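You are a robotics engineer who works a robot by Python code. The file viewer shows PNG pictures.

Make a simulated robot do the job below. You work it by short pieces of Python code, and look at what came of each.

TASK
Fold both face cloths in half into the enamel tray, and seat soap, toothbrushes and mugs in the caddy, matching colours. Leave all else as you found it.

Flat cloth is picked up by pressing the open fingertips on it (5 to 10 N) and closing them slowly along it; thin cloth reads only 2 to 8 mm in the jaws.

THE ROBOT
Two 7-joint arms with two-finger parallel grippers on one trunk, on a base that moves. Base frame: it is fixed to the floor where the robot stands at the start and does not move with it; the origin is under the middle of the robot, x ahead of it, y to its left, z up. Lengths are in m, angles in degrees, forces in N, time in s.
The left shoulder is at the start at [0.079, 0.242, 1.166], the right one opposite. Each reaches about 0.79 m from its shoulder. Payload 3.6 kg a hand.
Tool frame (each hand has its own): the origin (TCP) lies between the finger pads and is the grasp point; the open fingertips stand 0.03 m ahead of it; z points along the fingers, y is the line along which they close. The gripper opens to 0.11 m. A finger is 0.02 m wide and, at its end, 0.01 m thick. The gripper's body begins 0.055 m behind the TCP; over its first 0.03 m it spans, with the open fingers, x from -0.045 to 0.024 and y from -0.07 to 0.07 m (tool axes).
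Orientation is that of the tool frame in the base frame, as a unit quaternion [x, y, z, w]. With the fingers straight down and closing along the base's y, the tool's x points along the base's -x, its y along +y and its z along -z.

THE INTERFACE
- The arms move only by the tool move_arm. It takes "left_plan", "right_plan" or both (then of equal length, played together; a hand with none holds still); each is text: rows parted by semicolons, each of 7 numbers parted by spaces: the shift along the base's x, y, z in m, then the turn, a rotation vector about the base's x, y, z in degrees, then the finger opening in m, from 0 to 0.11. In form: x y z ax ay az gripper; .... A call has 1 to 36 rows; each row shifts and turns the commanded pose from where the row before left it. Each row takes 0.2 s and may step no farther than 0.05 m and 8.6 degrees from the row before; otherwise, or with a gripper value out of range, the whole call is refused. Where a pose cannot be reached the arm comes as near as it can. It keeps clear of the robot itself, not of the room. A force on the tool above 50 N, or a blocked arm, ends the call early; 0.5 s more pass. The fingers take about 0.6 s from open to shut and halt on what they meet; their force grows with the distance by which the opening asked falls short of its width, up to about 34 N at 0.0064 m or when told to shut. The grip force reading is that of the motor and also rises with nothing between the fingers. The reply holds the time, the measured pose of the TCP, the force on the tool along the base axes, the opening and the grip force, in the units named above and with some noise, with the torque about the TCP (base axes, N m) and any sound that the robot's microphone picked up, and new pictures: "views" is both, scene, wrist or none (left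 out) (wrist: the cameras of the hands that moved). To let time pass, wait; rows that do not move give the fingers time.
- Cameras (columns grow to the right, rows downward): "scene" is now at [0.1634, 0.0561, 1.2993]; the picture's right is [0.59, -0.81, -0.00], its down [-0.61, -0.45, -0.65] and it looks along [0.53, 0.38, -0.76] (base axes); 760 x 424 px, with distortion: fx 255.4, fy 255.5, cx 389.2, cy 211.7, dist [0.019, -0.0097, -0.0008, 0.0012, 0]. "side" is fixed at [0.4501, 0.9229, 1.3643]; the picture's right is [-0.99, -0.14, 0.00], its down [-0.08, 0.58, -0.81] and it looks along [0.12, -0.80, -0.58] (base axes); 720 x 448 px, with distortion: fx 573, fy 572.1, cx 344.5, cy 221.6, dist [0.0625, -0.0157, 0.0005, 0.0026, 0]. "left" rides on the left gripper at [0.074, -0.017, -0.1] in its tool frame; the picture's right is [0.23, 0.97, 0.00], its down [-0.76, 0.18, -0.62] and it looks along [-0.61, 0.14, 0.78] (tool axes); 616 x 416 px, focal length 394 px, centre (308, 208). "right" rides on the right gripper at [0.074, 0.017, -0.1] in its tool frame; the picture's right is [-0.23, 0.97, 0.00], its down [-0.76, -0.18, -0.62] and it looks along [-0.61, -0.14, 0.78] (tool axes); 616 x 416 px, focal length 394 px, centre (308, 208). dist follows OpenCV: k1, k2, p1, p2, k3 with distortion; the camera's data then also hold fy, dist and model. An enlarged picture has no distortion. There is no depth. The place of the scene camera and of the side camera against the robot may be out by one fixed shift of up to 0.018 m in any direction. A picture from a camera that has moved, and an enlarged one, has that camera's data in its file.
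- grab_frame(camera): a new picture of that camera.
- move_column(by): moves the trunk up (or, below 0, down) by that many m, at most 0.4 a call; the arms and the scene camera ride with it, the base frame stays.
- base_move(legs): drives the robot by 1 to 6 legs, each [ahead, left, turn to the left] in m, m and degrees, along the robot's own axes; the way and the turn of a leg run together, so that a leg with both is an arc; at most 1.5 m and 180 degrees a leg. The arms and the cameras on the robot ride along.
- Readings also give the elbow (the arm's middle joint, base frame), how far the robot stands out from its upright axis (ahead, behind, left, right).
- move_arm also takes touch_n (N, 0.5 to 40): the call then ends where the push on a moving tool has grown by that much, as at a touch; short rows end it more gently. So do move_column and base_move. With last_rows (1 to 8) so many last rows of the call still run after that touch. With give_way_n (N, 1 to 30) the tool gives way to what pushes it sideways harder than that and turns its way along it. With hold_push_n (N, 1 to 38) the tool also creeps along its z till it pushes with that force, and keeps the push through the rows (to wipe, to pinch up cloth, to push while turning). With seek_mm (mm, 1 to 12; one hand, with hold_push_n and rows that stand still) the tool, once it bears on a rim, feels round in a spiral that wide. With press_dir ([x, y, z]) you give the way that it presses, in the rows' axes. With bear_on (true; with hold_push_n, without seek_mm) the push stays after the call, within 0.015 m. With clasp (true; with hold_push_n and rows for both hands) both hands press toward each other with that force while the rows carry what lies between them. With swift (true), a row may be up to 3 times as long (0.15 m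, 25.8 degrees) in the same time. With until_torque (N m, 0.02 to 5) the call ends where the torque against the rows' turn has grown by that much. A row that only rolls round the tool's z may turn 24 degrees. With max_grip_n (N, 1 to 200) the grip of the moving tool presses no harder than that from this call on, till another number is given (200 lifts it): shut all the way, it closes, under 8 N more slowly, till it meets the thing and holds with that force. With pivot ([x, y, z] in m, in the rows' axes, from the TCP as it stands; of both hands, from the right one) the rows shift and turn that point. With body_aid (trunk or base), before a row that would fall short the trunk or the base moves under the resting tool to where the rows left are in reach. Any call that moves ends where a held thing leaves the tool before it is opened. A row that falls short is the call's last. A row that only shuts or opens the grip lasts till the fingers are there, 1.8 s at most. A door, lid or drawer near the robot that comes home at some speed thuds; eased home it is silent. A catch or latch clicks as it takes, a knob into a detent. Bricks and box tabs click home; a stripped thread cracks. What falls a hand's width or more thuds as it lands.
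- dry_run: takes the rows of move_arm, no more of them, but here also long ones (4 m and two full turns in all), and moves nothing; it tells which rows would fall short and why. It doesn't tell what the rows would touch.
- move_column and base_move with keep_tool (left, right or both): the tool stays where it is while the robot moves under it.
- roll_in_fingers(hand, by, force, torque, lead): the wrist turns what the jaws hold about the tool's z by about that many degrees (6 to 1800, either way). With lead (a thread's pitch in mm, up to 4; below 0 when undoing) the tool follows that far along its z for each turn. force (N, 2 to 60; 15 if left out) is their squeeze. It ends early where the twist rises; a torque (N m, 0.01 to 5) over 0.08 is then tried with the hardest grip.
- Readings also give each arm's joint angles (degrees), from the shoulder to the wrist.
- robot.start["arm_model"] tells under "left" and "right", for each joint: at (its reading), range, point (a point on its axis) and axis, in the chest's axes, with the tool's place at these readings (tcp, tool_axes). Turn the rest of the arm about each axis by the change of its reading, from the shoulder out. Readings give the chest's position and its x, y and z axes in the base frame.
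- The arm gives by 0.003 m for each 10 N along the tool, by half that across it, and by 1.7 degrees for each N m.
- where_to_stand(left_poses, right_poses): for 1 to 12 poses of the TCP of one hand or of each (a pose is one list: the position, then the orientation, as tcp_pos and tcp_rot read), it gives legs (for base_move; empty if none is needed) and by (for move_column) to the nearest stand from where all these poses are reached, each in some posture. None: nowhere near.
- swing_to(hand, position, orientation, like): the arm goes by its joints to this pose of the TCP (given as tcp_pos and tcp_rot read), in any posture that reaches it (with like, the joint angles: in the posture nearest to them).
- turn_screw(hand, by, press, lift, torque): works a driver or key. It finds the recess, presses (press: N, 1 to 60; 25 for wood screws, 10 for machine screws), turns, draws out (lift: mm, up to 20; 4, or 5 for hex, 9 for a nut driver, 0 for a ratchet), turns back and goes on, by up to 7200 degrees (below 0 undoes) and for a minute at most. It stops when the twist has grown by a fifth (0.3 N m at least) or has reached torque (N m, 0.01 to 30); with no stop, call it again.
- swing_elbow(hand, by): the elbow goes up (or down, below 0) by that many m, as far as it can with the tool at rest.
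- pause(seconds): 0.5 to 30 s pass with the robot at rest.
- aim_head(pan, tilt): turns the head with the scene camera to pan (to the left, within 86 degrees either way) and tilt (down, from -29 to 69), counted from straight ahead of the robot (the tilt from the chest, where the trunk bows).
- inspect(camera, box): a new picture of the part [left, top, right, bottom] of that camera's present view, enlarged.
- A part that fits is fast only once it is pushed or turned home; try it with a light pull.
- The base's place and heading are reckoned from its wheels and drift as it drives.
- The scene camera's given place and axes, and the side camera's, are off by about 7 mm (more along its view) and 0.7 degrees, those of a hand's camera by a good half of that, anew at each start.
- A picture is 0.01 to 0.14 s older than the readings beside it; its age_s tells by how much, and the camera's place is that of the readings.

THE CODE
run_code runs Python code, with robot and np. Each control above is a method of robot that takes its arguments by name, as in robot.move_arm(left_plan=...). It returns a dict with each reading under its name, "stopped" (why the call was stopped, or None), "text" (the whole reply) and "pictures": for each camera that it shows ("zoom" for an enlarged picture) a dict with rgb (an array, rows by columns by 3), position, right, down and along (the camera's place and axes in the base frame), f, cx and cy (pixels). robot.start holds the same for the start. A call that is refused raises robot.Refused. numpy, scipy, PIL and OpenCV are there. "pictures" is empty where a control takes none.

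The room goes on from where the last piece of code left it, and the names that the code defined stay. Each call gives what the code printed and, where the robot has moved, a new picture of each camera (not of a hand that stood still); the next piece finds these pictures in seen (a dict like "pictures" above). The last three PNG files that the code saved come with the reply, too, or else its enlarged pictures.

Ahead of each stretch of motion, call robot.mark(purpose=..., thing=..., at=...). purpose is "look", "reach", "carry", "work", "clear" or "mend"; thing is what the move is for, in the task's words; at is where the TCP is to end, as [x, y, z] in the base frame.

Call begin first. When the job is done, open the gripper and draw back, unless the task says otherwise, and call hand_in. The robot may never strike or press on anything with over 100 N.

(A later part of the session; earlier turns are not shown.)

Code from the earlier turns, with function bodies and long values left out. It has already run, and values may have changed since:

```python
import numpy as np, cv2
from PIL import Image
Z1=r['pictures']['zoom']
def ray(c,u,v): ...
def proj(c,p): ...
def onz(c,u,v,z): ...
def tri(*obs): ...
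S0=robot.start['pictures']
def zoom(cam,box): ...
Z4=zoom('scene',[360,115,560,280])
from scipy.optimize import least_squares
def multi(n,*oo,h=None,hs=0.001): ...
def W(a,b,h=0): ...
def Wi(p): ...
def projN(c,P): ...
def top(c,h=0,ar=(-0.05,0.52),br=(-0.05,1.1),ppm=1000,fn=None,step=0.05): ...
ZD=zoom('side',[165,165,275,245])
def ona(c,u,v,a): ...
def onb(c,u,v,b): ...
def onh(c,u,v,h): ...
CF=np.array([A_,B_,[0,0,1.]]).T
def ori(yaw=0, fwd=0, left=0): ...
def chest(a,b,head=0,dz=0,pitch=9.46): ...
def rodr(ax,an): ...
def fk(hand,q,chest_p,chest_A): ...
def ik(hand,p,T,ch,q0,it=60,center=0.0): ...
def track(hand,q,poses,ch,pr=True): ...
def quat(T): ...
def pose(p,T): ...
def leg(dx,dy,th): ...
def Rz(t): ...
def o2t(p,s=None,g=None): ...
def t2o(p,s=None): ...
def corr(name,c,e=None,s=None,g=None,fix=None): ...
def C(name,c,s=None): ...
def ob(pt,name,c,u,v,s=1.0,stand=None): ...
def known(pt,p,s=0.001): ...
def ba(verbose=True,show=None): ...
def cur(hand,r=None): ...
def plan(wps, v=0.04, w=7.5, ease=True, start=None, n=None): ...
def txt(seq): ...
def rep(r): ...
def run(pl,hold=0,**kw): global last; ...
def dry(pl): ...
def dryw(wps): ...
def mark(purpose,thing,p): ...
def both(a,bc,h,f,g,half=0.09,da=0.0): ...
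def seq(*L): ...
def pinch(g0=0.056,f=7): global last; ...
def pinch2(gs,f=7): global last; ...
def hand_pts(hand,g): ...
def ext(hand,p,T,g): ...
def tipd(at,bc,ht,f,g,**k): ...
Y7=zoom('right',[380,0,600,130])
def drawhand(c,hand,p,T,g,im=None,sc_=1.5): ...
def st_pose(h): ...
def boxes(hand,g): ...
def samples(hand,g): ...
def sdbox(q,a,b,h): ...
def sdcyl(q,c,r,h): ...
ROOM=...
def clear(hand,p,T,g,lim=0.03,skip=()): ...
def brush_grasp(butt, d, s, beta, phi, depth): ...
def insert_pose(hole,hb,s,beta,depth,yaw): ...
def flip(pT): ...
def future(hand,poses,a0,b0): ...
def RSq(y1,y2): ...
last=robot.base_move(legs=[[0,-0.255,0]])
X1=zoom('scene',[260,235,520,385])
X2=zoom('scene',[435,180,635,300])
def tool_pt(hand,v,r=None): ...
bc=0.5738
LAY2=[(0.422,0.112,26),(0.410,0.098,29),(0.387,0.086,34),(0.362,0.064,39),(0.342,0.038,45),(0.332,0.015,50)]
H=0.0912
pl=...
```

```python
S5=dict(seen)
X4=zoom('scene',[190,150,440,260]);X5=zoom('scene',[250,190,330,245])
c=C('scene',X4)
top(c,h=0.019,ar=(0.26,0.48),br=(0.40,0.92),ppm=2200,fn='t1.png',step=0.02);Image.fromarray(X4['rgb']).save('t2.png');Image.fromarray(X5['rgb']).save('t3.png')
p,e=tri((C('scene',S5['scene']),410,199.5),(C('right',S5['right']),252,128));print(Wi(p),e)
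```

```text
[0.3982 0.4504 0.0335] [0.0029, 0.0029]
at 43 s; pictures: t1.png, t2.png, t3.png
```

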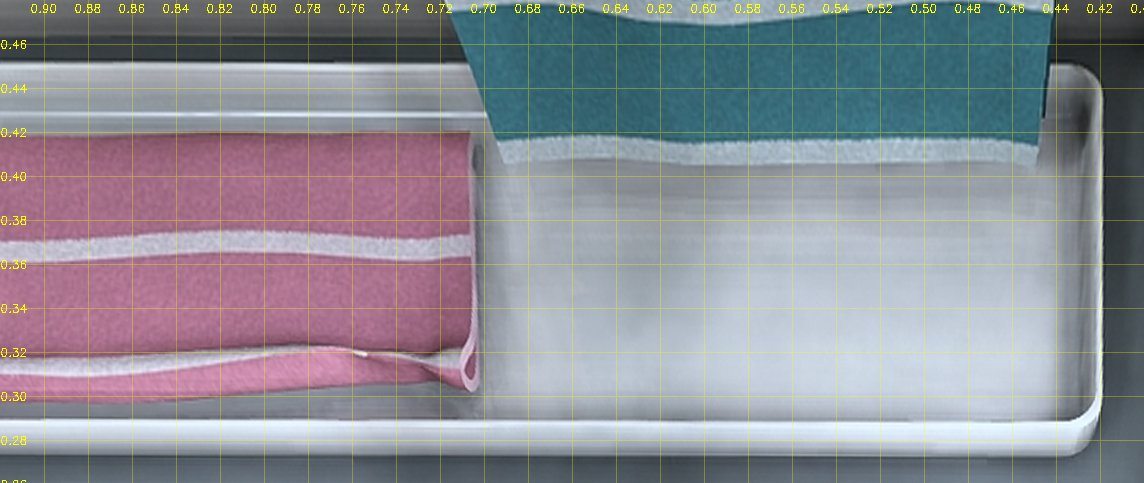

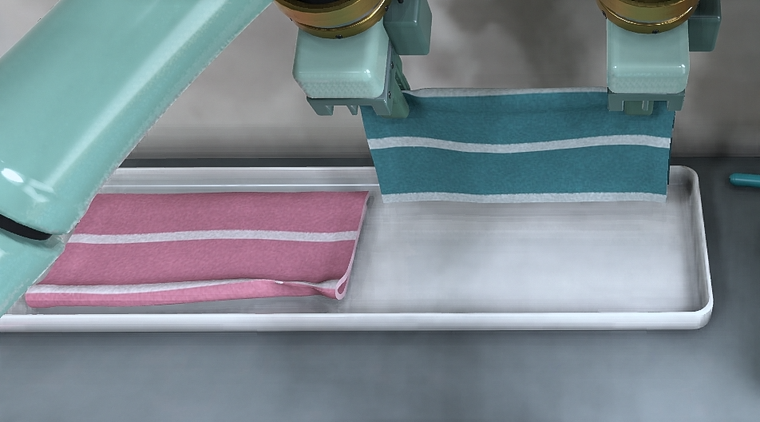

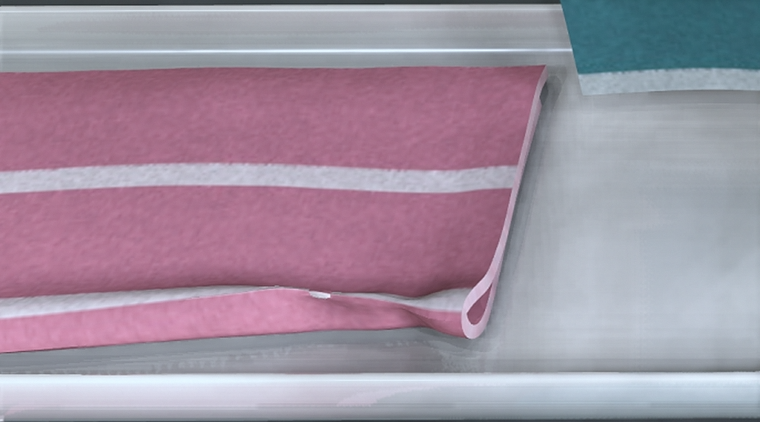

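```python
mark('carry','teal face cloth',W(0.31,0.566,0.035))
LAY2=[(0.423,0.111,26),(0.411,0.097,29),(0.388,0.085,34),(0.363,0.063,39),(0.343,0.038,45),(0.332,0.016,50)]
pl=plan(seq(*[tipd(a,0.566,h,f,0,half=H) for a,h,f in LAY2]),v=[0.012,0.009,0.01,0.012,0.012,0.009])
dry(pl);run(pl);
```

```text
right hand would fall short: row 18 (row 18: joint 3, 5 at its end (1 is at the shoulder); short by 0.004 m and 1.0 degrees; another posture of the arm reaches the last pose; with body_aid the robot looks for a place from which the rows are in reach)
t 47.5 stopped: None
left abh [0.3094 0.6592 0.0342] z [ 0.768 -0.001 -0.64 ] F [-0.  -1.5  0. ] gap 0.0045 gf 33.9 q [ 42.  29. -58. 106.  25. -86.  -3.] elb [-0.01  0.89  0.14]
right abh [0.3093 0.4747 0.0395] z [ 0.755 -0.002 -0.656] F [0.5 0.  0. ] gap 0.0048 gf 34.3 q [ 111.   -4. -147.   98. -164.   67.   32.] elb [0.14 0.32 0.41]
right hand out of reach, approached as far as the arm can: row 18 (row 18: joint 3, 5 at its end (1 is at the shoulder); short by 0.004 m and 1.0 degrees)
left joints allow a turn about the tool's z of: [230.0, -130.0]
right joints allow a turn about the tool's z of: [140.0, -200.0]
at 47 s; pictures: scene, right, left, side
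```

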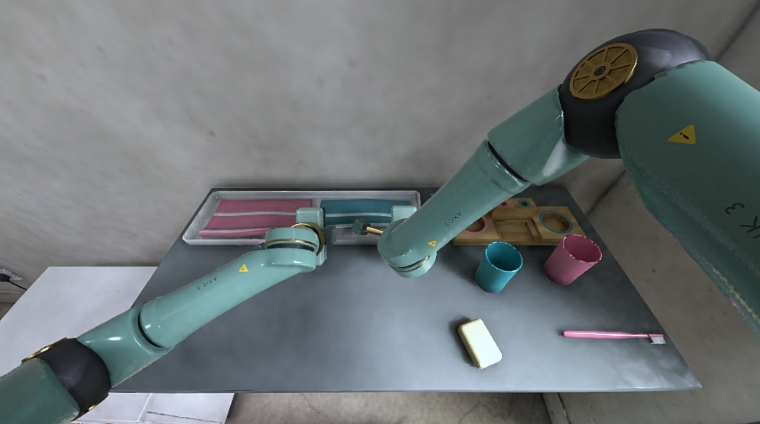

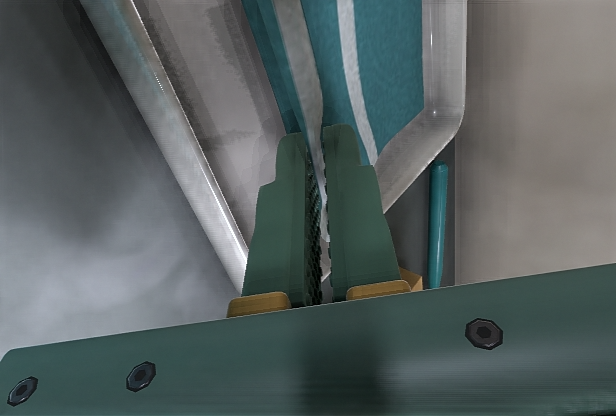

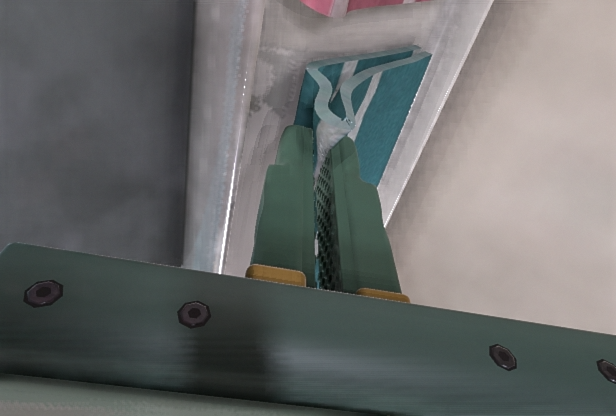

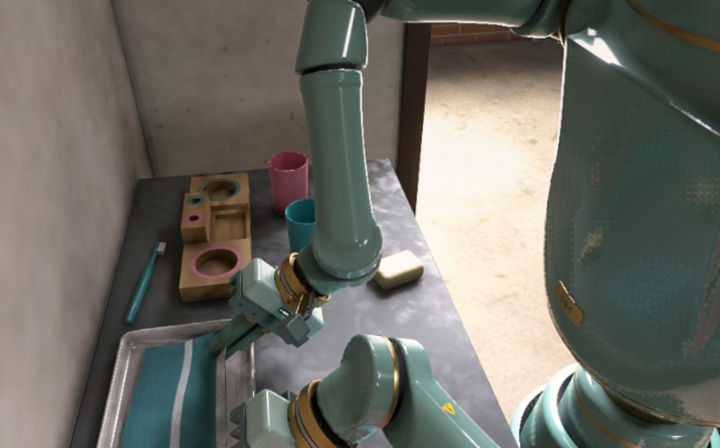

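```python
c=C('left',seen['left']);print(onh(c,431,54,0.007),onh(c,415,47,0.003),onh(c,308,66,0.003),onh(C('right',seen['right']),423,110,0.007))
def tp(h,at,b,ht,f,g):return (W(at-0.03*np.sin(np.radians(f)),b,ht+0.03*np.cos(np.radians(f))),ori(-90,f),g)
w0={'left':tp('left',0.331,0.659,0.019,50,0.017),'right':tp('right',0.331,0.4747,0.0215,48,0.017)}
pl=plan(seq(w0),n=2,ease=False)
w1={'left':tp('left',0.302,0.659,0.038,48,0.017),'right':tp('right',0.302,0.4747,0.041,42,0.017)}
w2={'left':(W(0.235,0.70,0.11),ori(-90,30),0.0),'right':(W(0.20,0.45,0.12),ori(-88,18),0.05)}
p2=plan(seq(w1,w2),v=[0.011,0.03],start={h:pl[h][-1] for h in pl})
pl={h:pl[h]+p2[h][1:] for h in pl}
r=dry(pl)
if 'every row' in r['text']:
    mark('clear','teal face cloth',W(0.20,0.45,0.12));run(pl)
```

```text
[0.4327 0.6826 0.007 ] [0.4181 0.686  0.003 ] [0.3317 0.6867 0.003 ] [0.4265 0.4412 0.007 ]
every row is in reach
t 50.0 stopped: None
left abh [0.2361 0.6988 0.1115] z [ 0.498  0.003 -0.867] F [0.2 0.3 0.5] gap 0.0001 gf 26.5 q [  44.   32.  -42.  125.   75. -130.   10.] elb [-0.    0.92  0.15]
right abh [0.1995 0.45   0.1196] z [ 0.314  0.002 -0.949] F [0.3 0.5 0.5] gap 0.0496 gf 0.1 q [ 125.   15. -130.  119. -120.   62.   -3.] elb [0.12 0.22 0.48]
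left joints allow a turn about the tool's z of: [190.0, -180.0]
right joints allow a turn about the tool's z of: [210.0, -180.0]
at 50 s; pictures: scene, right, left, side
```

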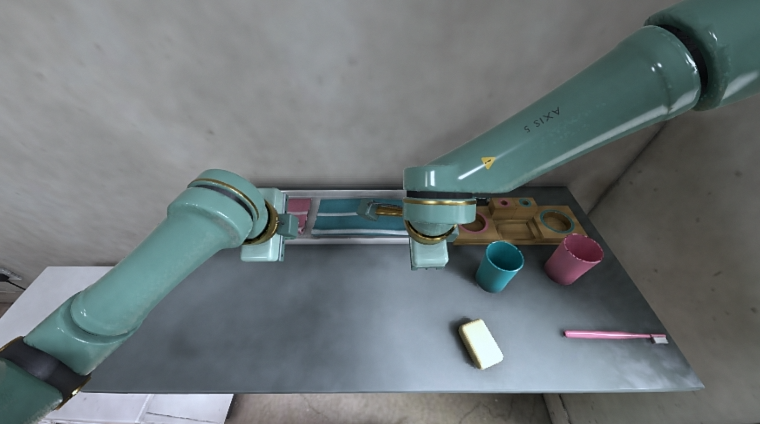

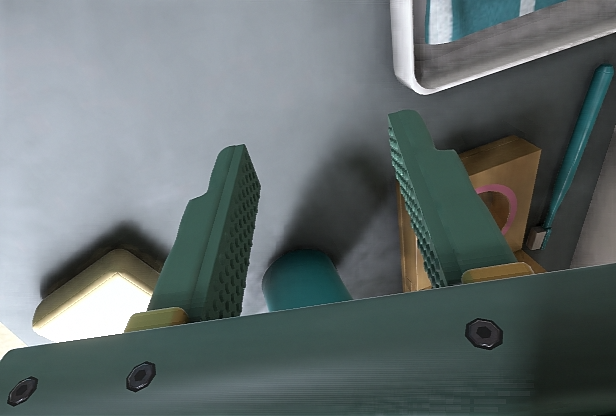

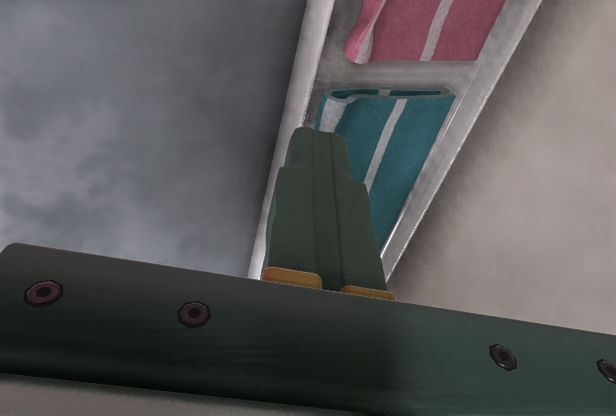

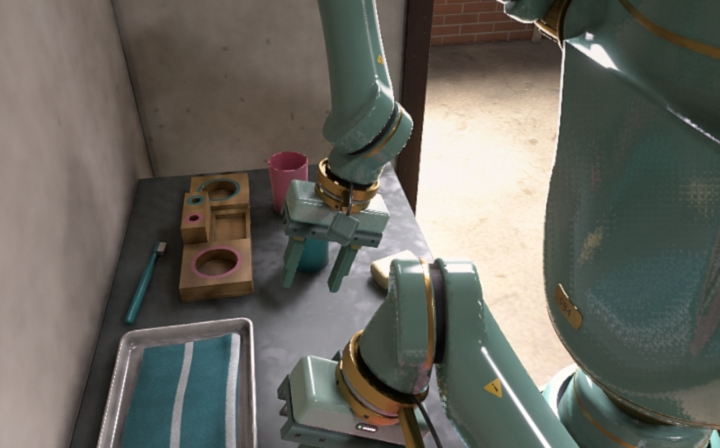

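```python
S6=dict(seen)
X6=zoom('left',[290,0,510,150]);X7=zoom('side',[100,310,280,448]);X8=zoom('scene',[270,185,420,250])
```

```text
at 50 s; pictures: 077_zoom.png, 078_zoom.png, 079_zoom.png
```

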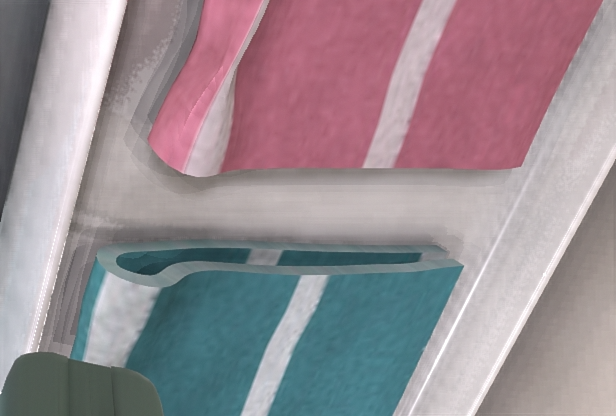

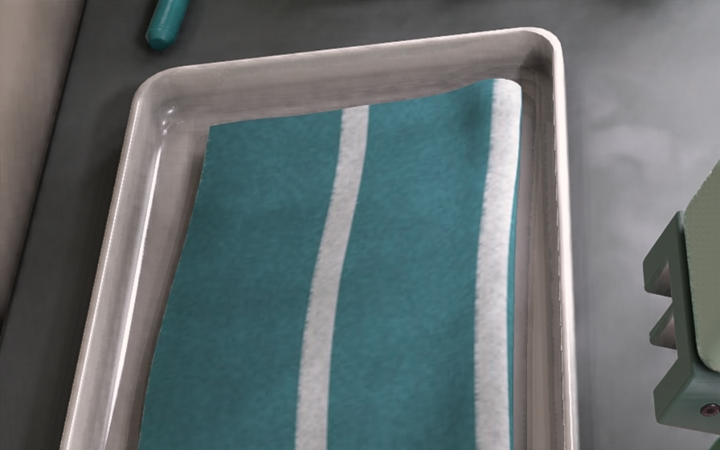

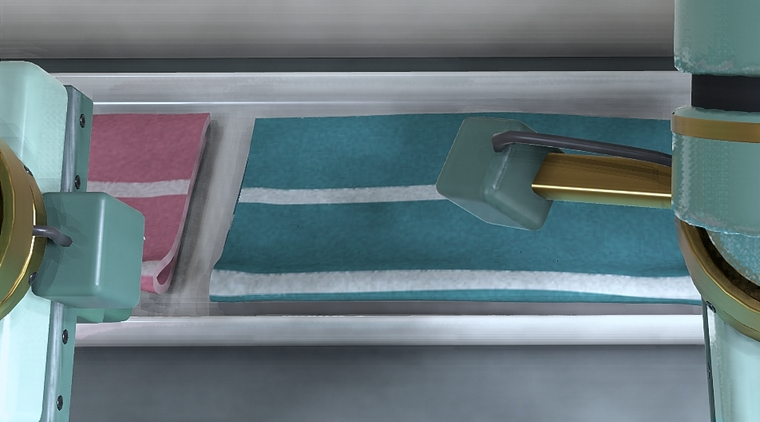

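```python
p,e=tri((C('scene',X5),320,295),(C('right',Y7,1),122,5));print('crease',Wi(p),e)
p,e=tri((C('scene',X5),468,312),(C('left',X6),185,174));print('loop end',Wi(p),e)
p,e=tri((C('scene',X8),215,268),(C('left',X6),160,287));print('teal loop',Wi(p),e)
p,e=tri((C('scene',X8),255,118),(C('left',X6),463,266));print('teal corner',Wi(p),e)
p,e=tri((C('scene',X8),210,114),(C('left',X6),522,166));print('pink corner',Wi(p),e)
```

```text
crease [0.3166 0.754  0.0234] [0.0007, 0.0007]
loop end [0.3109 0.7081 0.0203] [0.0002, 0.0002]
teal loop [0.316  0.6828 0.0186] [0.0009, 0.0009]
teal corner [0.4224 0.6839 0.0119] [0.0007, 0.0007]
pink corner [0.4298 0.71   0.0087] [0.0001, 0.0001]
at 50 s; pictures: none, as the robot has not moved
```

```python
L=[top(cc,h=0.02,ar=(0.01,0.13),br=(0.285,0.405),ppm=4000,step=0.02) for cc in (C('scene',X1),C('side',Z1),C('right',S6['right']),C('scene',Z4,0))]
Image.fromarray(np.vstack([np.hstack(L[:2]),np.hstack(L[2:])])).save('t1.png')
L=[top(cc,h=0.015,ar=(0.27,0.36),br=(0.13,0.28),ppm=5000,step=0.01) for cc in (C('scene',X2),C('side',ZD))]
Image.fromarray(np.vstack(L)).save('t2.png')
for n,a,b in[('far right rim',(352,146),(329,281)),('near right rim',(378,205),(502,264))]:
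    p,e=tri((C('scene',X2),*a),(C('side',ZD),*b));print(n,Wi(p),e)
```

```text
far right rim [0.3388 0.1643 0.0152] [0.0002, 0.0002]
near right rim [0.2874 0.1664 0.0165] [0.0001, 0.0001]
at 50 s; pictures: t1.png, t2.png
```

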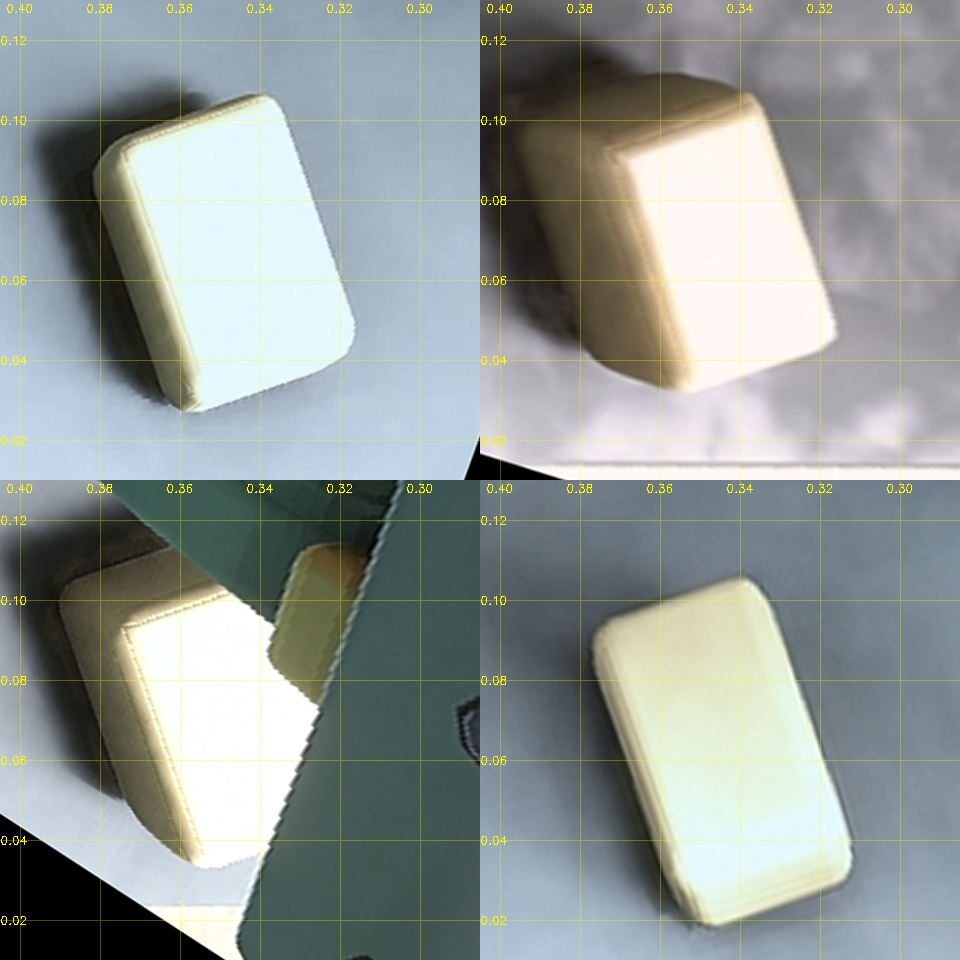

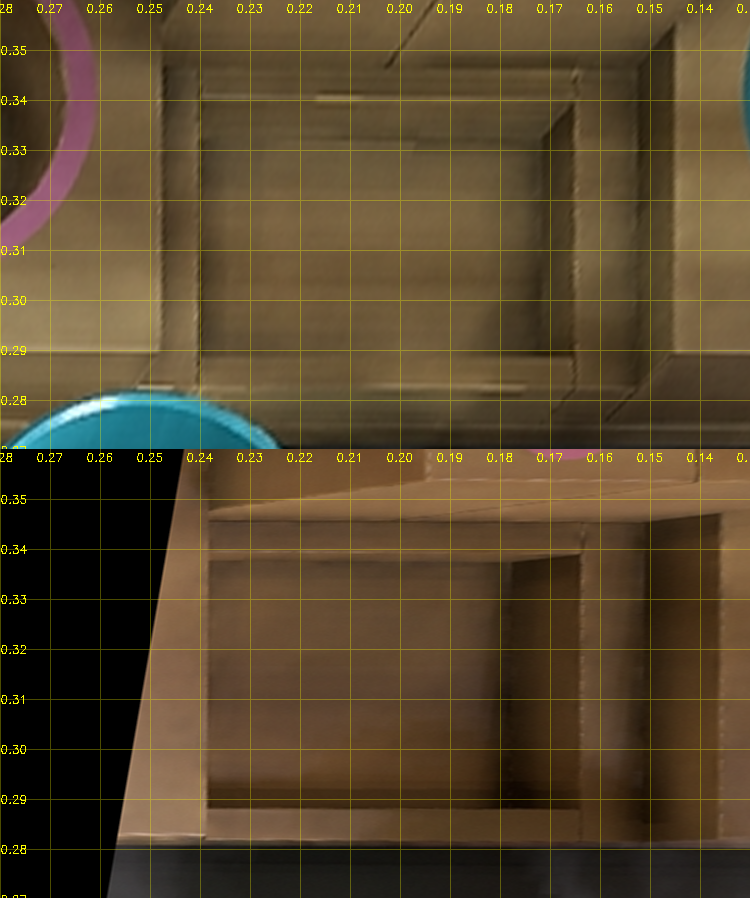

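```python
ROOM.update({'wall':lambda q:0.483-q[:,0],'counter':lambda q:sdbox(q,(0,.484),(-.003,1.011),(-.02,-0.0017)),
 'bblock':lambda q:sdbox(q,(.345,.3815),(.153,.2545),(0,.057)),'caddy':lambda q:np.minimum(sdbox(q,(.282,.3815),(.252,.353),(0,.0255)),sdbox(q,(.282,.3815),(.052,.152),(0,.0255))),
 'tray':lambda q:sdbox(q,(.286,.45),(.417,.98),(0,.019)),'tmug':lambda q:sdcyl(q,[.1924,.2914],.035,.094),'pmug':lambda q:sdcyl(q,[.2088,.1403],.035,.094)})
def check(pl,lim=0.02,skip=()):
    res={}
    for h in pl:
        for i,(p,T,g) in enumerate(pl[h]):
            for k,v in clear(h,p,T,g,lim,skip).items():
                if v[0]<res.get((h,k),(9,))[0]:res[(h,k)]=(v[0],v[1],i)
    print('clearance',res)
def R1(*w,**k):return plan({'right':list(w)},**k)
def go(pl,mk=None,**kw):
    r=robot.dry_run(**{h+'_plan':txt(pl[h]) for h in pl})
    if 'every row' not in r['text']:print('NOT RUN',r['text']);return
    if mk:mark(*mk)
    return run(pl,**kw)
Ts=ori(-71.5)
dryw({'right':[(W(.069,.3445,.038),Ts,.09),(W(.08,.335,.15),ori(-90),.07),(W(.3138,.2023,.15),ori(-180),.07),(W(.3138,.2023,.046),ori(-180),.07)]})
pl=R1((W(.085,.36,.105),ori(-75,3),.09),(W(.069,.3445,.062),Ts,.092),v=[0.035,0.02]);check(pl,0.04)
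go(pl,('reach','soap',W(.069,.3445,.038)));
```

```text
every row is in reach
clearance {('right', 'counter'): (0.0337, 'tip', 8)}
t 52.3 stopped: None
left abh [0.2344 0.6975 0.1097] z [ 0.498  0.003 -0.867] F [-0.1  0.3 -0.7] gap 0.0001 gf 26.2 q [  42.   32.  -42.  124.   73. -129.    8.] elb [-0.01  0.92  0.15]
right abh [0.0685 0.3454 0.0634] z [-0.003 -0.    -1.   ] F [-0.2 -0.5  0.3] gap 0.0915 gf 0.2 q [ 110.   41. -130.  138. -130.   73.  -30.] elb [0.08 0.09 0.4 ]
right joints allow a turn about the tool's z of: [240.0, -150.0]
at 52 s; pictures: scene, right, side
```

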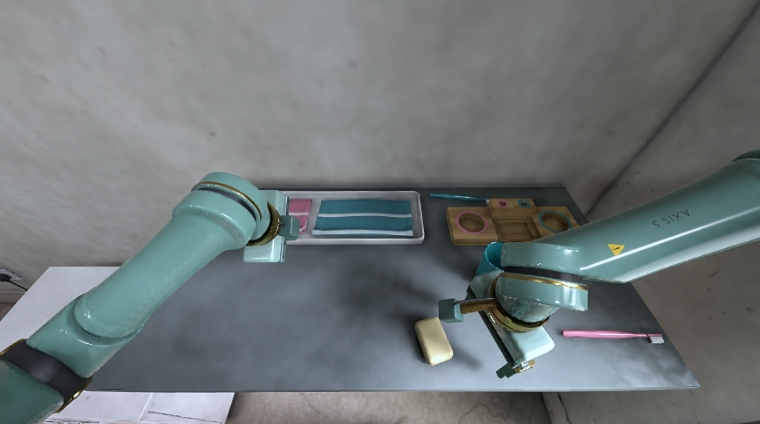

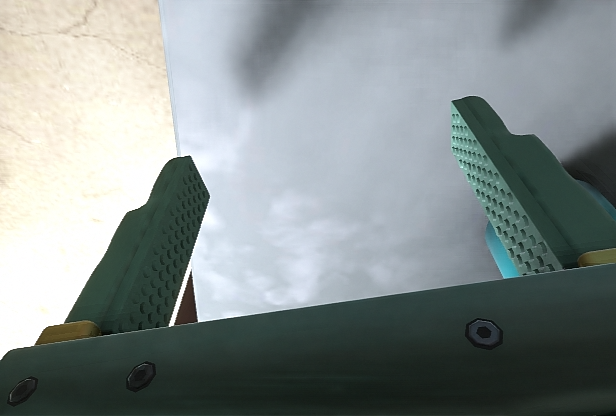

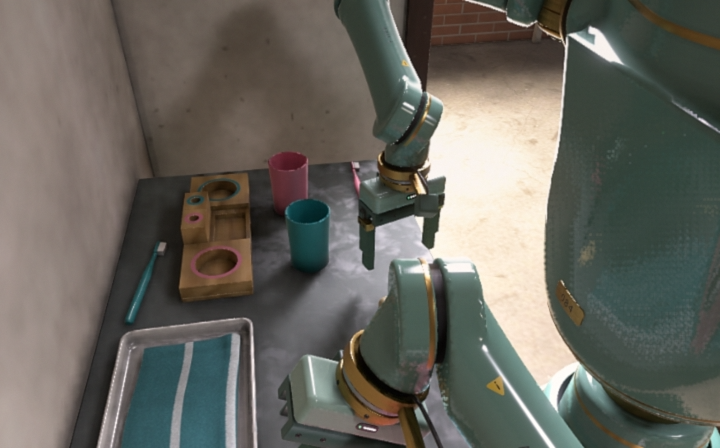

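```python
print(last['text'])
S7=dict(seen)
V1=zoom('scene',[380,295,500,385])
a=top(C('scene',V1),h=0.02,ar=(0.01,0.13),br=(0.36,0.50),ppm=5000,step=0.01,fn='t1.png')
V2=zoom('scene',[420,170,700,370])
Image.fromarray(V2['rgb']).save('t2.png')
d=np.abs(seen['side']['rgb'].astype(int)-S0['side']['rgb'].astype(int)).astype(np.uint8);Image.fromarray(d).save('t3.png')
```

```text
t: 52.3
left_tcp_pos: [0.5295, 0.658, 0.9127]
left_tcp_rot: [0.57, 0.78, 0.208, 0.152]
left_wrist_force: [-0.2, 0.2, -0.7]
left_moment: [-0.01, 0.04, 0.01]
left_finger_gap: 0.0001
left_finger_force: 26.2
left_joint angles: [42.4, 32.3, -41.9, 124.4, 72.8, -128.7, 8.0]
left_elbow: [0.2335, 0.7935, 0.9546]
right_tcp_pos: [0.4762, 0.2724, 0.8664]
right_tcp_rot: [0.453, 0.891, -0.001, -0.001]
right_wrist_force: [0.0, -0.5, 0.3]
right_moment: [0.04, 0.02, 0.0]
right_finger_gap: 0.0915
right_finger_force: 0.2
right_joint angles: [110.4, 40.9, -130.3, 137.7, -129.9, 72.9, -30.0]
right_elbow: [0.563, 0.0355, 1.2034]
right joints allow a turn about the tool's z of: [240.0, -150.0]
trunk travel left (down, up): [-0.284, 0.479]
robot x, y, heading: [0.1205, 0.3423, 17.6]
stands out: [0.507, 0.277, 0.467, 0.504]
chest position: [0.1751, 0.3629, 1.1736]
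chest axes: [[0.9401, 0.301, -0.16], [-0.3049, 0.9524, 0.0], [0.1524, 0.0488, 0.9871]]
head pan, tilt: [-0.1, 48.1]
at 52 s; pictures: t1.png, t2.png, t3.png
```

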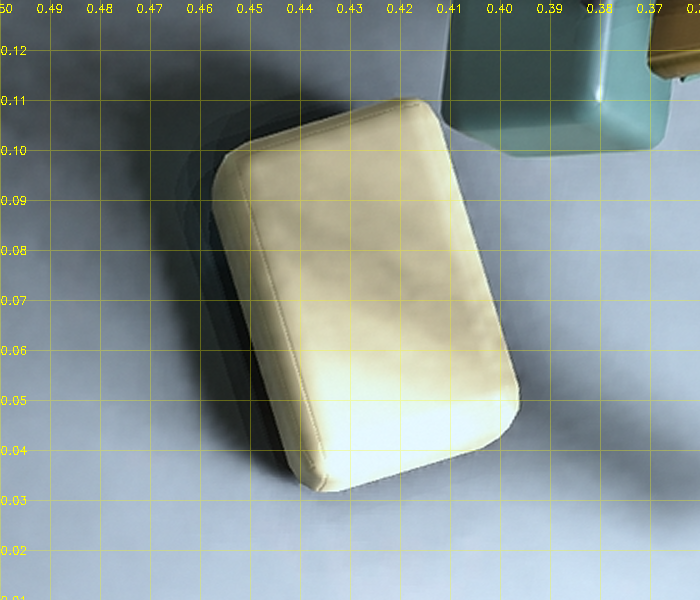

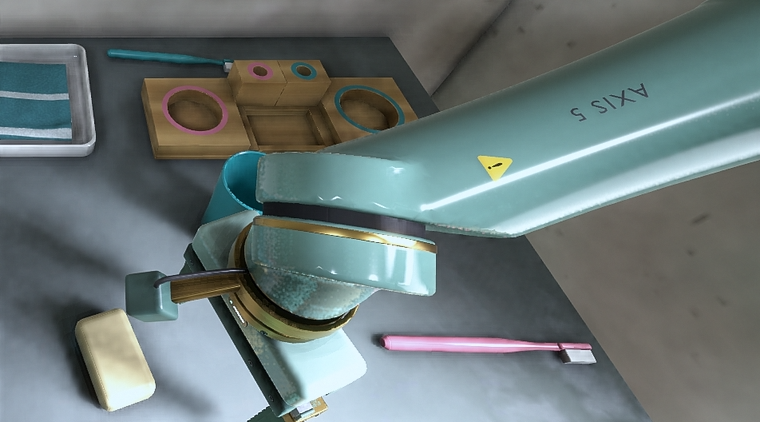

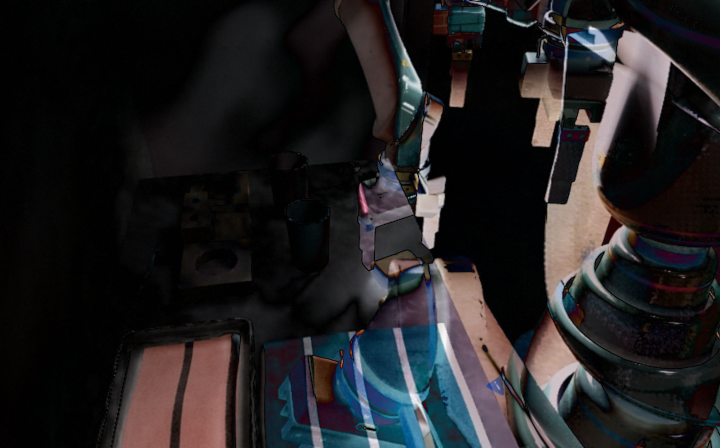

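```python
c=C('scene',V2);print(onh(c,260,71,0.0567),onh(c,303,71,0.0567),onh(c,194,109,0.0255))
Ts=ori(-73.5)
pl=R1((W(.0718,.4245,.06),Ts,.092),v=0.028);check(pl,0.04)
go(pl,('reach','soap',W(.0718,.4245,.038)));
```

```text
[0.3629 0.2284 0.0567] [0.3625 0.1793 0.0567] [0.3329 0.3033 0.0255]
clearance {('right', 'counter'): (0.0317, 'tip', 4)}
t 53.7 stopped: None
left abh [0.2345 0.6975 0.1097] z [ 0.498  0.003 -0.867] F [-0.5  0.4  0.5] gap 0.0001 gf 26.6 q [  42.   32.  -42.  124.   73. -129.    8.] elb [-0.    0.91  0.15]
right abh [0.0718 0.4248 0.0592] z [-0.    -0.003 -1.   ] F [-0.6 -0.1 -0.2] gap 0.0915 gf 0.1 q [ 104.   25. -121.  130. -128.   77.  -20.] elb [0.12 0.17 0.38]
right joints allow a turn about the tool's z of: [230.0, -170.0]
at 54 s; pictures: scene, right, side
```

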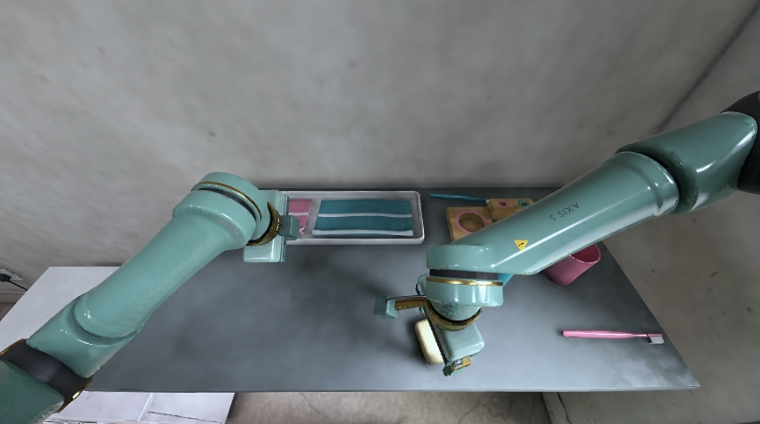

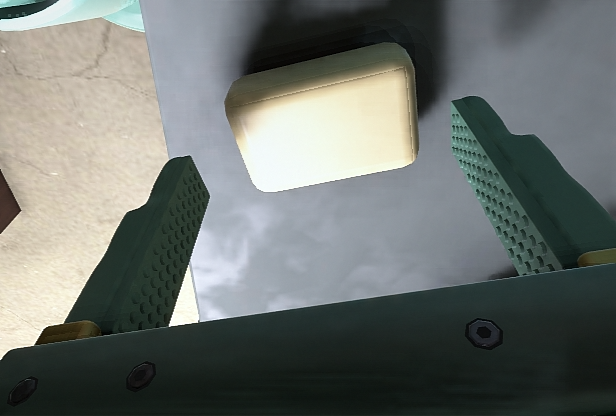

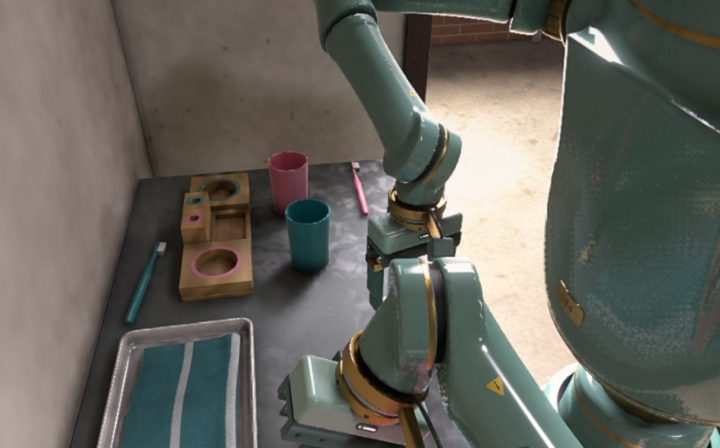

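```python
S8=dict(seen)
def hull_of(c,seed,f,roi=None):
    im=cv2.GaussianBlur(c['rgb'],(3,3),0).astype(int);m=f(im).astype(np.uint8)
    if roi is not None:
        mm=np.zeros_like(m);mm[roi[1]:roi[3],roi[0]:roi[2]]=1;m*=mm
    m=cv2.morphologyEx(m,cv2.MORPH_OPEN,np.ones((3,3),np.uint8))
    n,lab=cv2.connectedComponents(m);mk=(lab==lab[seed[1],seed[0]]).astype(np.uint8)
    cn=max(cv2.findContours(mk,cv2.RETR_EXTERNAL,cv2.CHAIN_APPROX_NONE)[0],key=len)
    return cv2.convexHull(cn)[:,0].astype(float),cn[:,0]
def tangents(c,H,n=48,pad=0.5):
    out=[]
    for t in np.arange(n)*2*np.pi/n:
        d=np.array([np.cos(t),np.sin(t)]);p=H[np.argmax(H@d)]+d*pad+0.5;e=np.array([-d[1],d[0]])
        o,r1=ray(c,*(p-3*e));_,r2=ray(c,*(p+3*e));N=np.cross(r1,r2);N/=np.linalg.norm(N)
        if N@ray(c,*(p+5*d))[1]<0:N=-N
        out.append((CF.T@N,Wi(o),p))
    return out
fy=lambda im:((im[...,0]-im[...,2]>4)&(im[...,0]>45))|(im.min(2)>238)
views=[(C('right',S8['right']),(320,130),(200,20,440,210)),(C('scene',V1),(380,215),None)]
TT=[];ims=[]
for c,sd_,roi in views:
    H_,cn=hull_of(c,sd_,fy,roi);TT+=tangents(c,H_);im=c['rgb'].copy();cv2.polylines(im,[H_.astype(np.int32)],True,(255,0,0),1);ims.append(im[:416])
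Image.fromarray(np.hstack(ims)).save('t1.png')
def rs(x):
    a,b,th,L,Wd,Hh,r=x;e=np.array([[np.cos(th),np.sin(th),0],[-np.sin(th),np.cos(th),0],[0,0,1]]);ce=np.array([a,b,-0.0017+Hh/2])
    return [(N@(ce-o)+np.abs(e@N)@(np.array([L,Wd,Hh])/2-r)+r)*1000 for N,o,_ in TT]
so=least_squares(rs,[.072,.4245,.28,.069,.045,.023,.005],loss='soft_l1',f_scale=0.4,x_scale=0.01);print(so.x,np.degrees(so.x[2]),np.std(so.fun))
```

```text
[0.0743 0.4258 0.2896 0.0694 0.0462 0.0255 0.0076] 16.59177216036413 0.8197852791089969
at 54 s; pictures: t1.png
```

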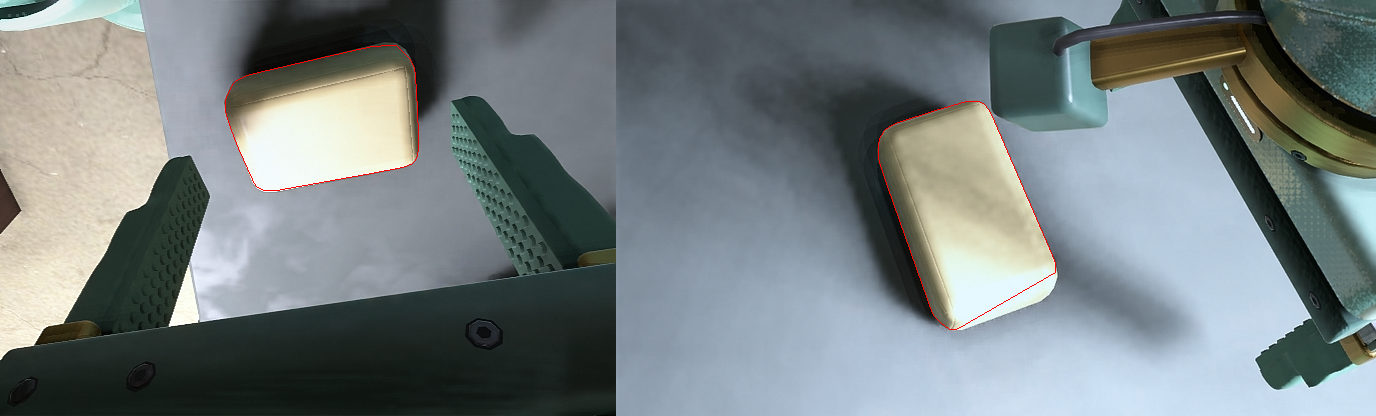

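```python
Ts=ori(-73.4);ps=W(.0733,.4255,.0385)
pl=R1((ps,Ts,.088),v=0.01);pl['right']+= [(ps,Ts,0.0)]
go(pl,('reach','soap',ps),max_grip_n=20);
```

```text
t 55.7 stopped: None
left abh [0.2346 0.6976 0.1095] z [ 0.498  0.003 -0.867] F [-0.3 -1.   0.1] gap 0.0001 gf 26.8 q [  42.   32.  -42.  124.   73. -129.    8.] elb [-0.01  0.91  0.15]
right abh [0.0748 0.4257 0.0392] z [ 0.003 -0.    -1.   ] F [-0.1 -0.5  0.6] gap 0.0706 gf 19.0 q [ 102.   25. -123.  128. -130.   75.  -20.] elb [0.13 0.17 0.37]
right joints allow a turn about the tool's z of: [220.0, -170.0]
at 56 s; pictures: scene, right, side
```

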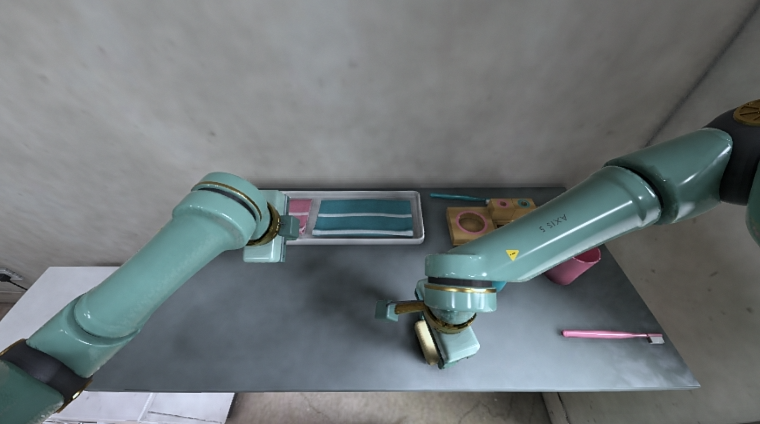

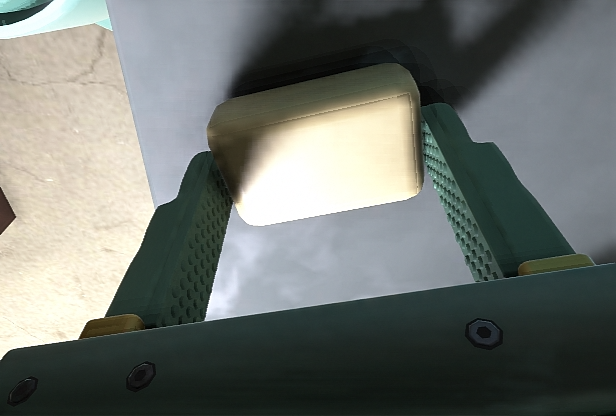

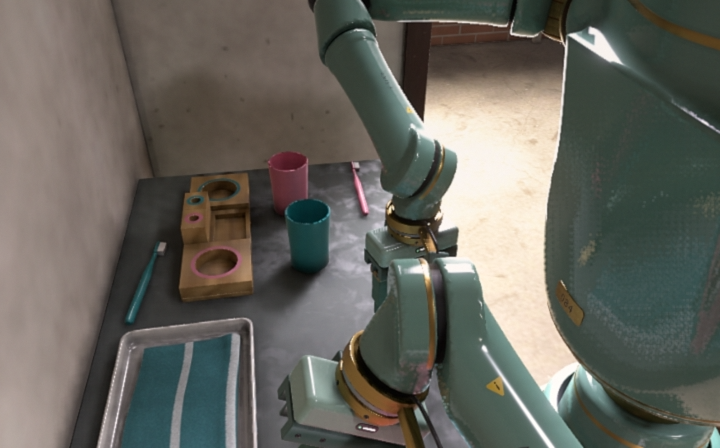

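```python
_s0=samples
HELD={}
def samples(hand,g):return _s0(hand,g)+([('held',HELD[hand])] if hand in HELD else [])
HELD['right']=np.stack(np.meshgrid(np.linspace(-.023,.023,6),np.linspace(-.035,.035,8),[.017,.041]),-1).reshape(-1,3)
pl=R1((W(.085,.415,.105),ori(-85),0),(W(.15,.34,.162),ori(-118),0),(W(.27,.235,.16),ori(-162),0),(W(.311,.2035,.12),ori(-178),0),(W(.3135,.2023,.078),ori(-180),0),v=[.03,.035,.035,.03,.02]);print(len(pl['right']));check(pl,0.04,skip=('counter',))
go(pl,('carry','soap',W(.3135,.2023,.046)));
```

```text
19
clearance {('right', 'tmug'): (0.0258, 'held', 12), ('right', 'bblock'): (0.0084, 'held', 17), ('right', 'caddy'): (0.0187, 'held', 18)}
t 59.7 stopped: None
left abh [0.2346 0.6975 0.1096] z [ 0.498  0.003 -0.867] F [-0.2  0.4  0.9] gap 0.0001 gf 26.1 q [  43.   32.  -42.  125.   74. -130.    9.] elb [-0.01  0.91  0.15]
right abh [0.3127 0.2023 0.0767] z [-0.    -0.002 -1.   ] F [-0.6 -0.1 -0.5] gap 0.0705 gf 18.3 q [ 102.   46. -113.   80. -108.   83.   10.] elb [0.07 0.08 0.37]
right joints allow a turn about the tool's z of: [170.0, -180.0]
at 60 s; pictures: scene, right, side
```

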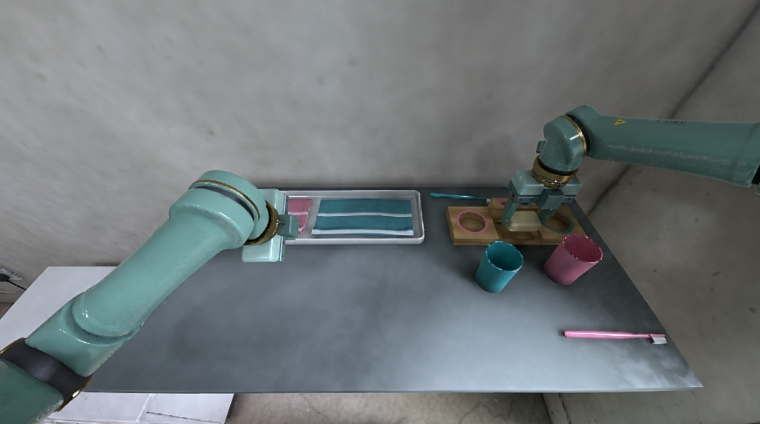

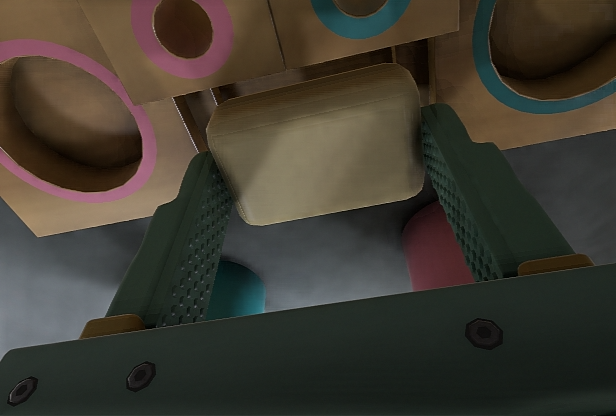

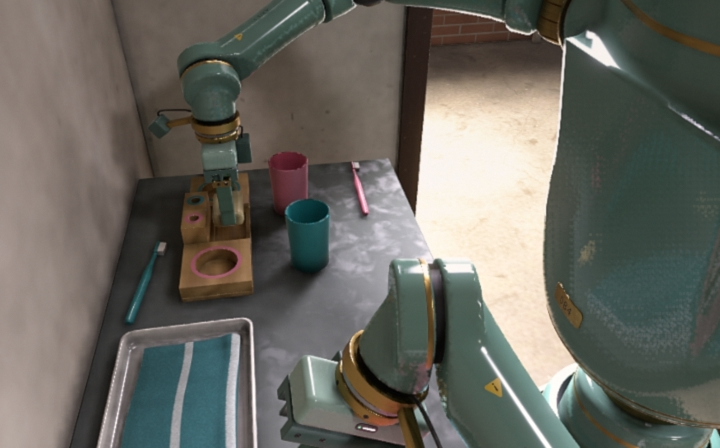

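```python
S9=dict(seen);c=C('right',S9['right'])
print('k7',onh(c,133,106,0.0568),'k6',onh(c,458,30,0.0568),'mid',onh(c,286,69,0.0568),'k2',onh(c,38,237,0.0255),'phole',onh(c,183,27,0.0568))
V3=zoom('side',[175,165,275,250]);V4=zoom('scene',[485,185,575,250])
p,T=cur('right')
def drawbox(c,ce,T,hf,im=None,col=(255,0,0)):
    im=c['rgb'].copy() if im is None else im
    V=np.array([[i,j,k] for i in(-1,1) for j in(-1,1) for k in(-1,1)]);U=np.array([proj(c,x) for x in ce+(V*hf)@T.T])
    for i in range(8):
        for j in range(i):
            if np.abs(V[i]-V[j]).sum()==2:cv2.line(im,tuple(int(round(x)) for x in U[i]),tuple(int(round(x)) for x in U[j]),col,1)
    return im
for k,(nm,cc) in enumerate([('side',V3),('scene',V4),('right',S9['right'])]):
    cc=C(nm,cc);im=drawbox(cc,p+T[:,2]*0.029,T,[.0225,.035,.012]);im=drawbox(cc,W(.3138,.2023,.015),CF,[.0257,.0378,0],im,(0,255,0));Image.fromarray(im).save('t%d.png'%(k+1))
```

```text
k7 [0.3481 0.2524 0.0568] k6 [0.348  0.154  0.0568] mid [0.3484 0.203  0.0568] k2 [0.2841 0.3523 0.0255] phole [0.3659 0.2276 0.0568]
at 60 s; pictures: t1.png, t2.png, t3.png
```

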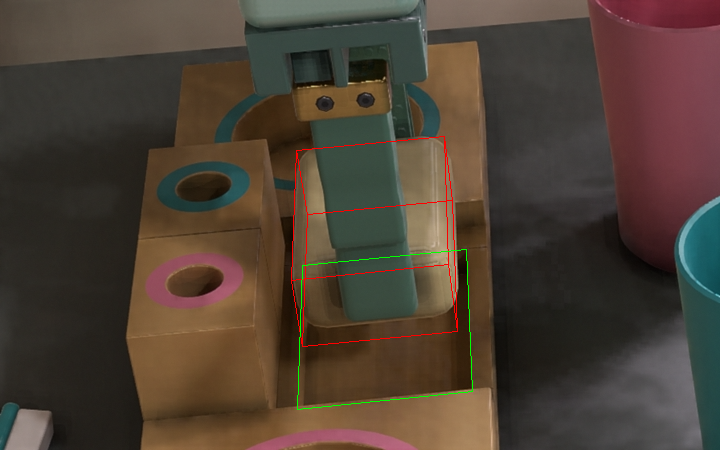

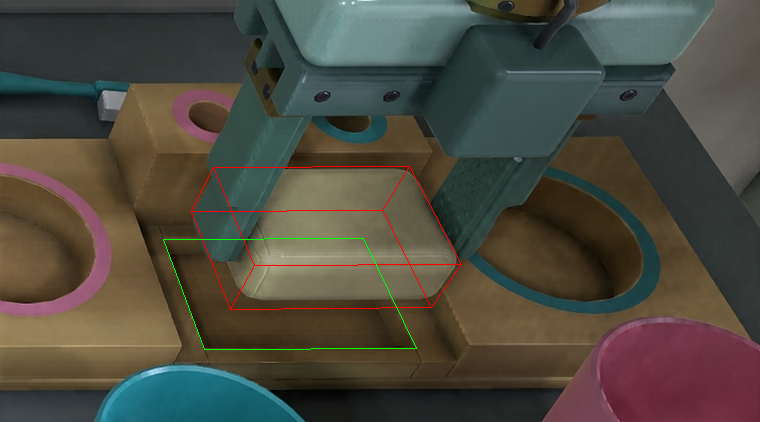

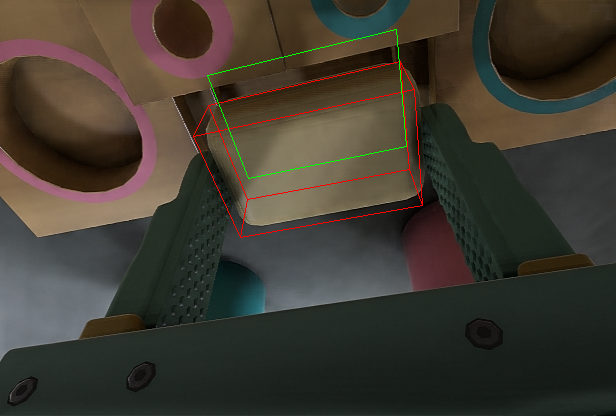

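```python
pl=R1((W(.3142,.2025,.062),ori(-180),0),(W(.3142,.2025,.0445),ori(-180),0),v=[.005,.004],ease=False)
go(pl,('carry','soap',W(.3142,.2025,.0455)),touch_n=3);
```

```text
t 61.5 stopped: stopped in row 7 (right hand): the force on the tool changed by as much as was asked; the commanded pose now lies on the row's line, as far along as the tool got
left abh [0.2345 0.6975 0.1096] z [ 0.498  0.003 -0.867] F [ 0.1  0.9 -1.1] gap 0.0001 gf 26.1 q [  43.   32.  -42.  125.   74. -130.    9.] elb [-0.01  0.91  0.15]
right abh [0.3152 0.2026 0.0571] z [ 0.  0. -1.] F [ 0.3  0.3 -1.9] gap 0.0705 gf 18.4 q [ 100.   45. -113.   78. -108.   80.   10.] elb [0.07 0.08 0.35]
right joints allow a turn about the tool's z of: [170.0, -180.0]
stopped in row 7 (right hand): the force on the tool changed by as much as was asked; the commanded pose now lies on the row's line, as far along as the tool got
at 62 s; pictures: scene, right, side
```

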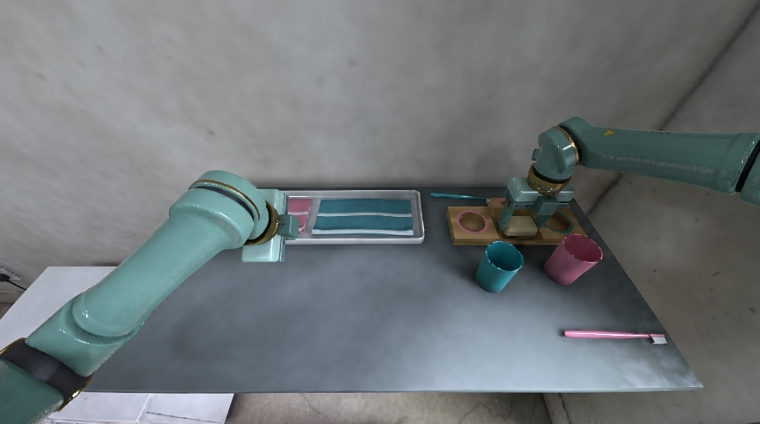

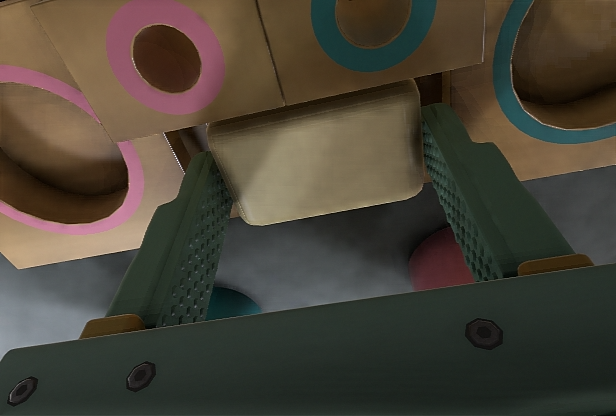

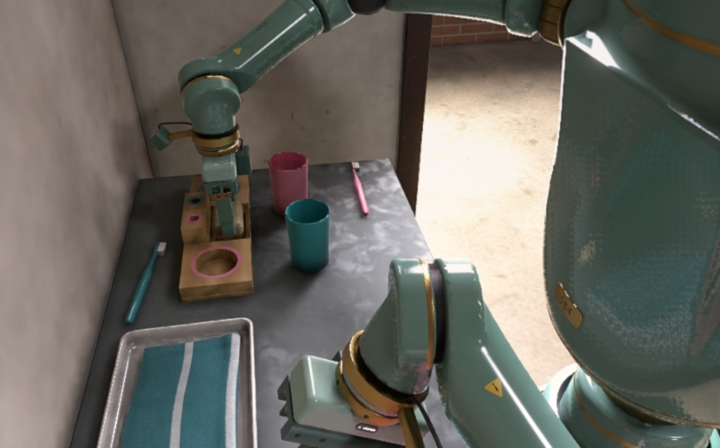

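```python
print(last['right_moment'],last['right_wrist_force'])
S10=dict(seen);V3=zoom('side',[185,185,275,255]);V4=zoom('scene',[485,200,560,250]);V5=zoom('right',[130,40,500,260])
p,T=cur('right')
for k,(nm,cc) in enumerate([('side',V3),('scene',V4),('right',V5)]):
    cc=C(nm,cc);im=cv2.convertScaleAbs(cc['rgb'],alpha=1.6);im=drawbox(cc,W(.3138,.2023,.015),CF,[.0257,.0378,0],im,(0,255,0));Image.fromarray(im).save('t%d.png'%(k+1))
```

```text
[-0.01, -0.02, -0.02] [0.2, 0.4, -1.9]
at 62 s; pictures: t1.png, t2.png, t3.png
```

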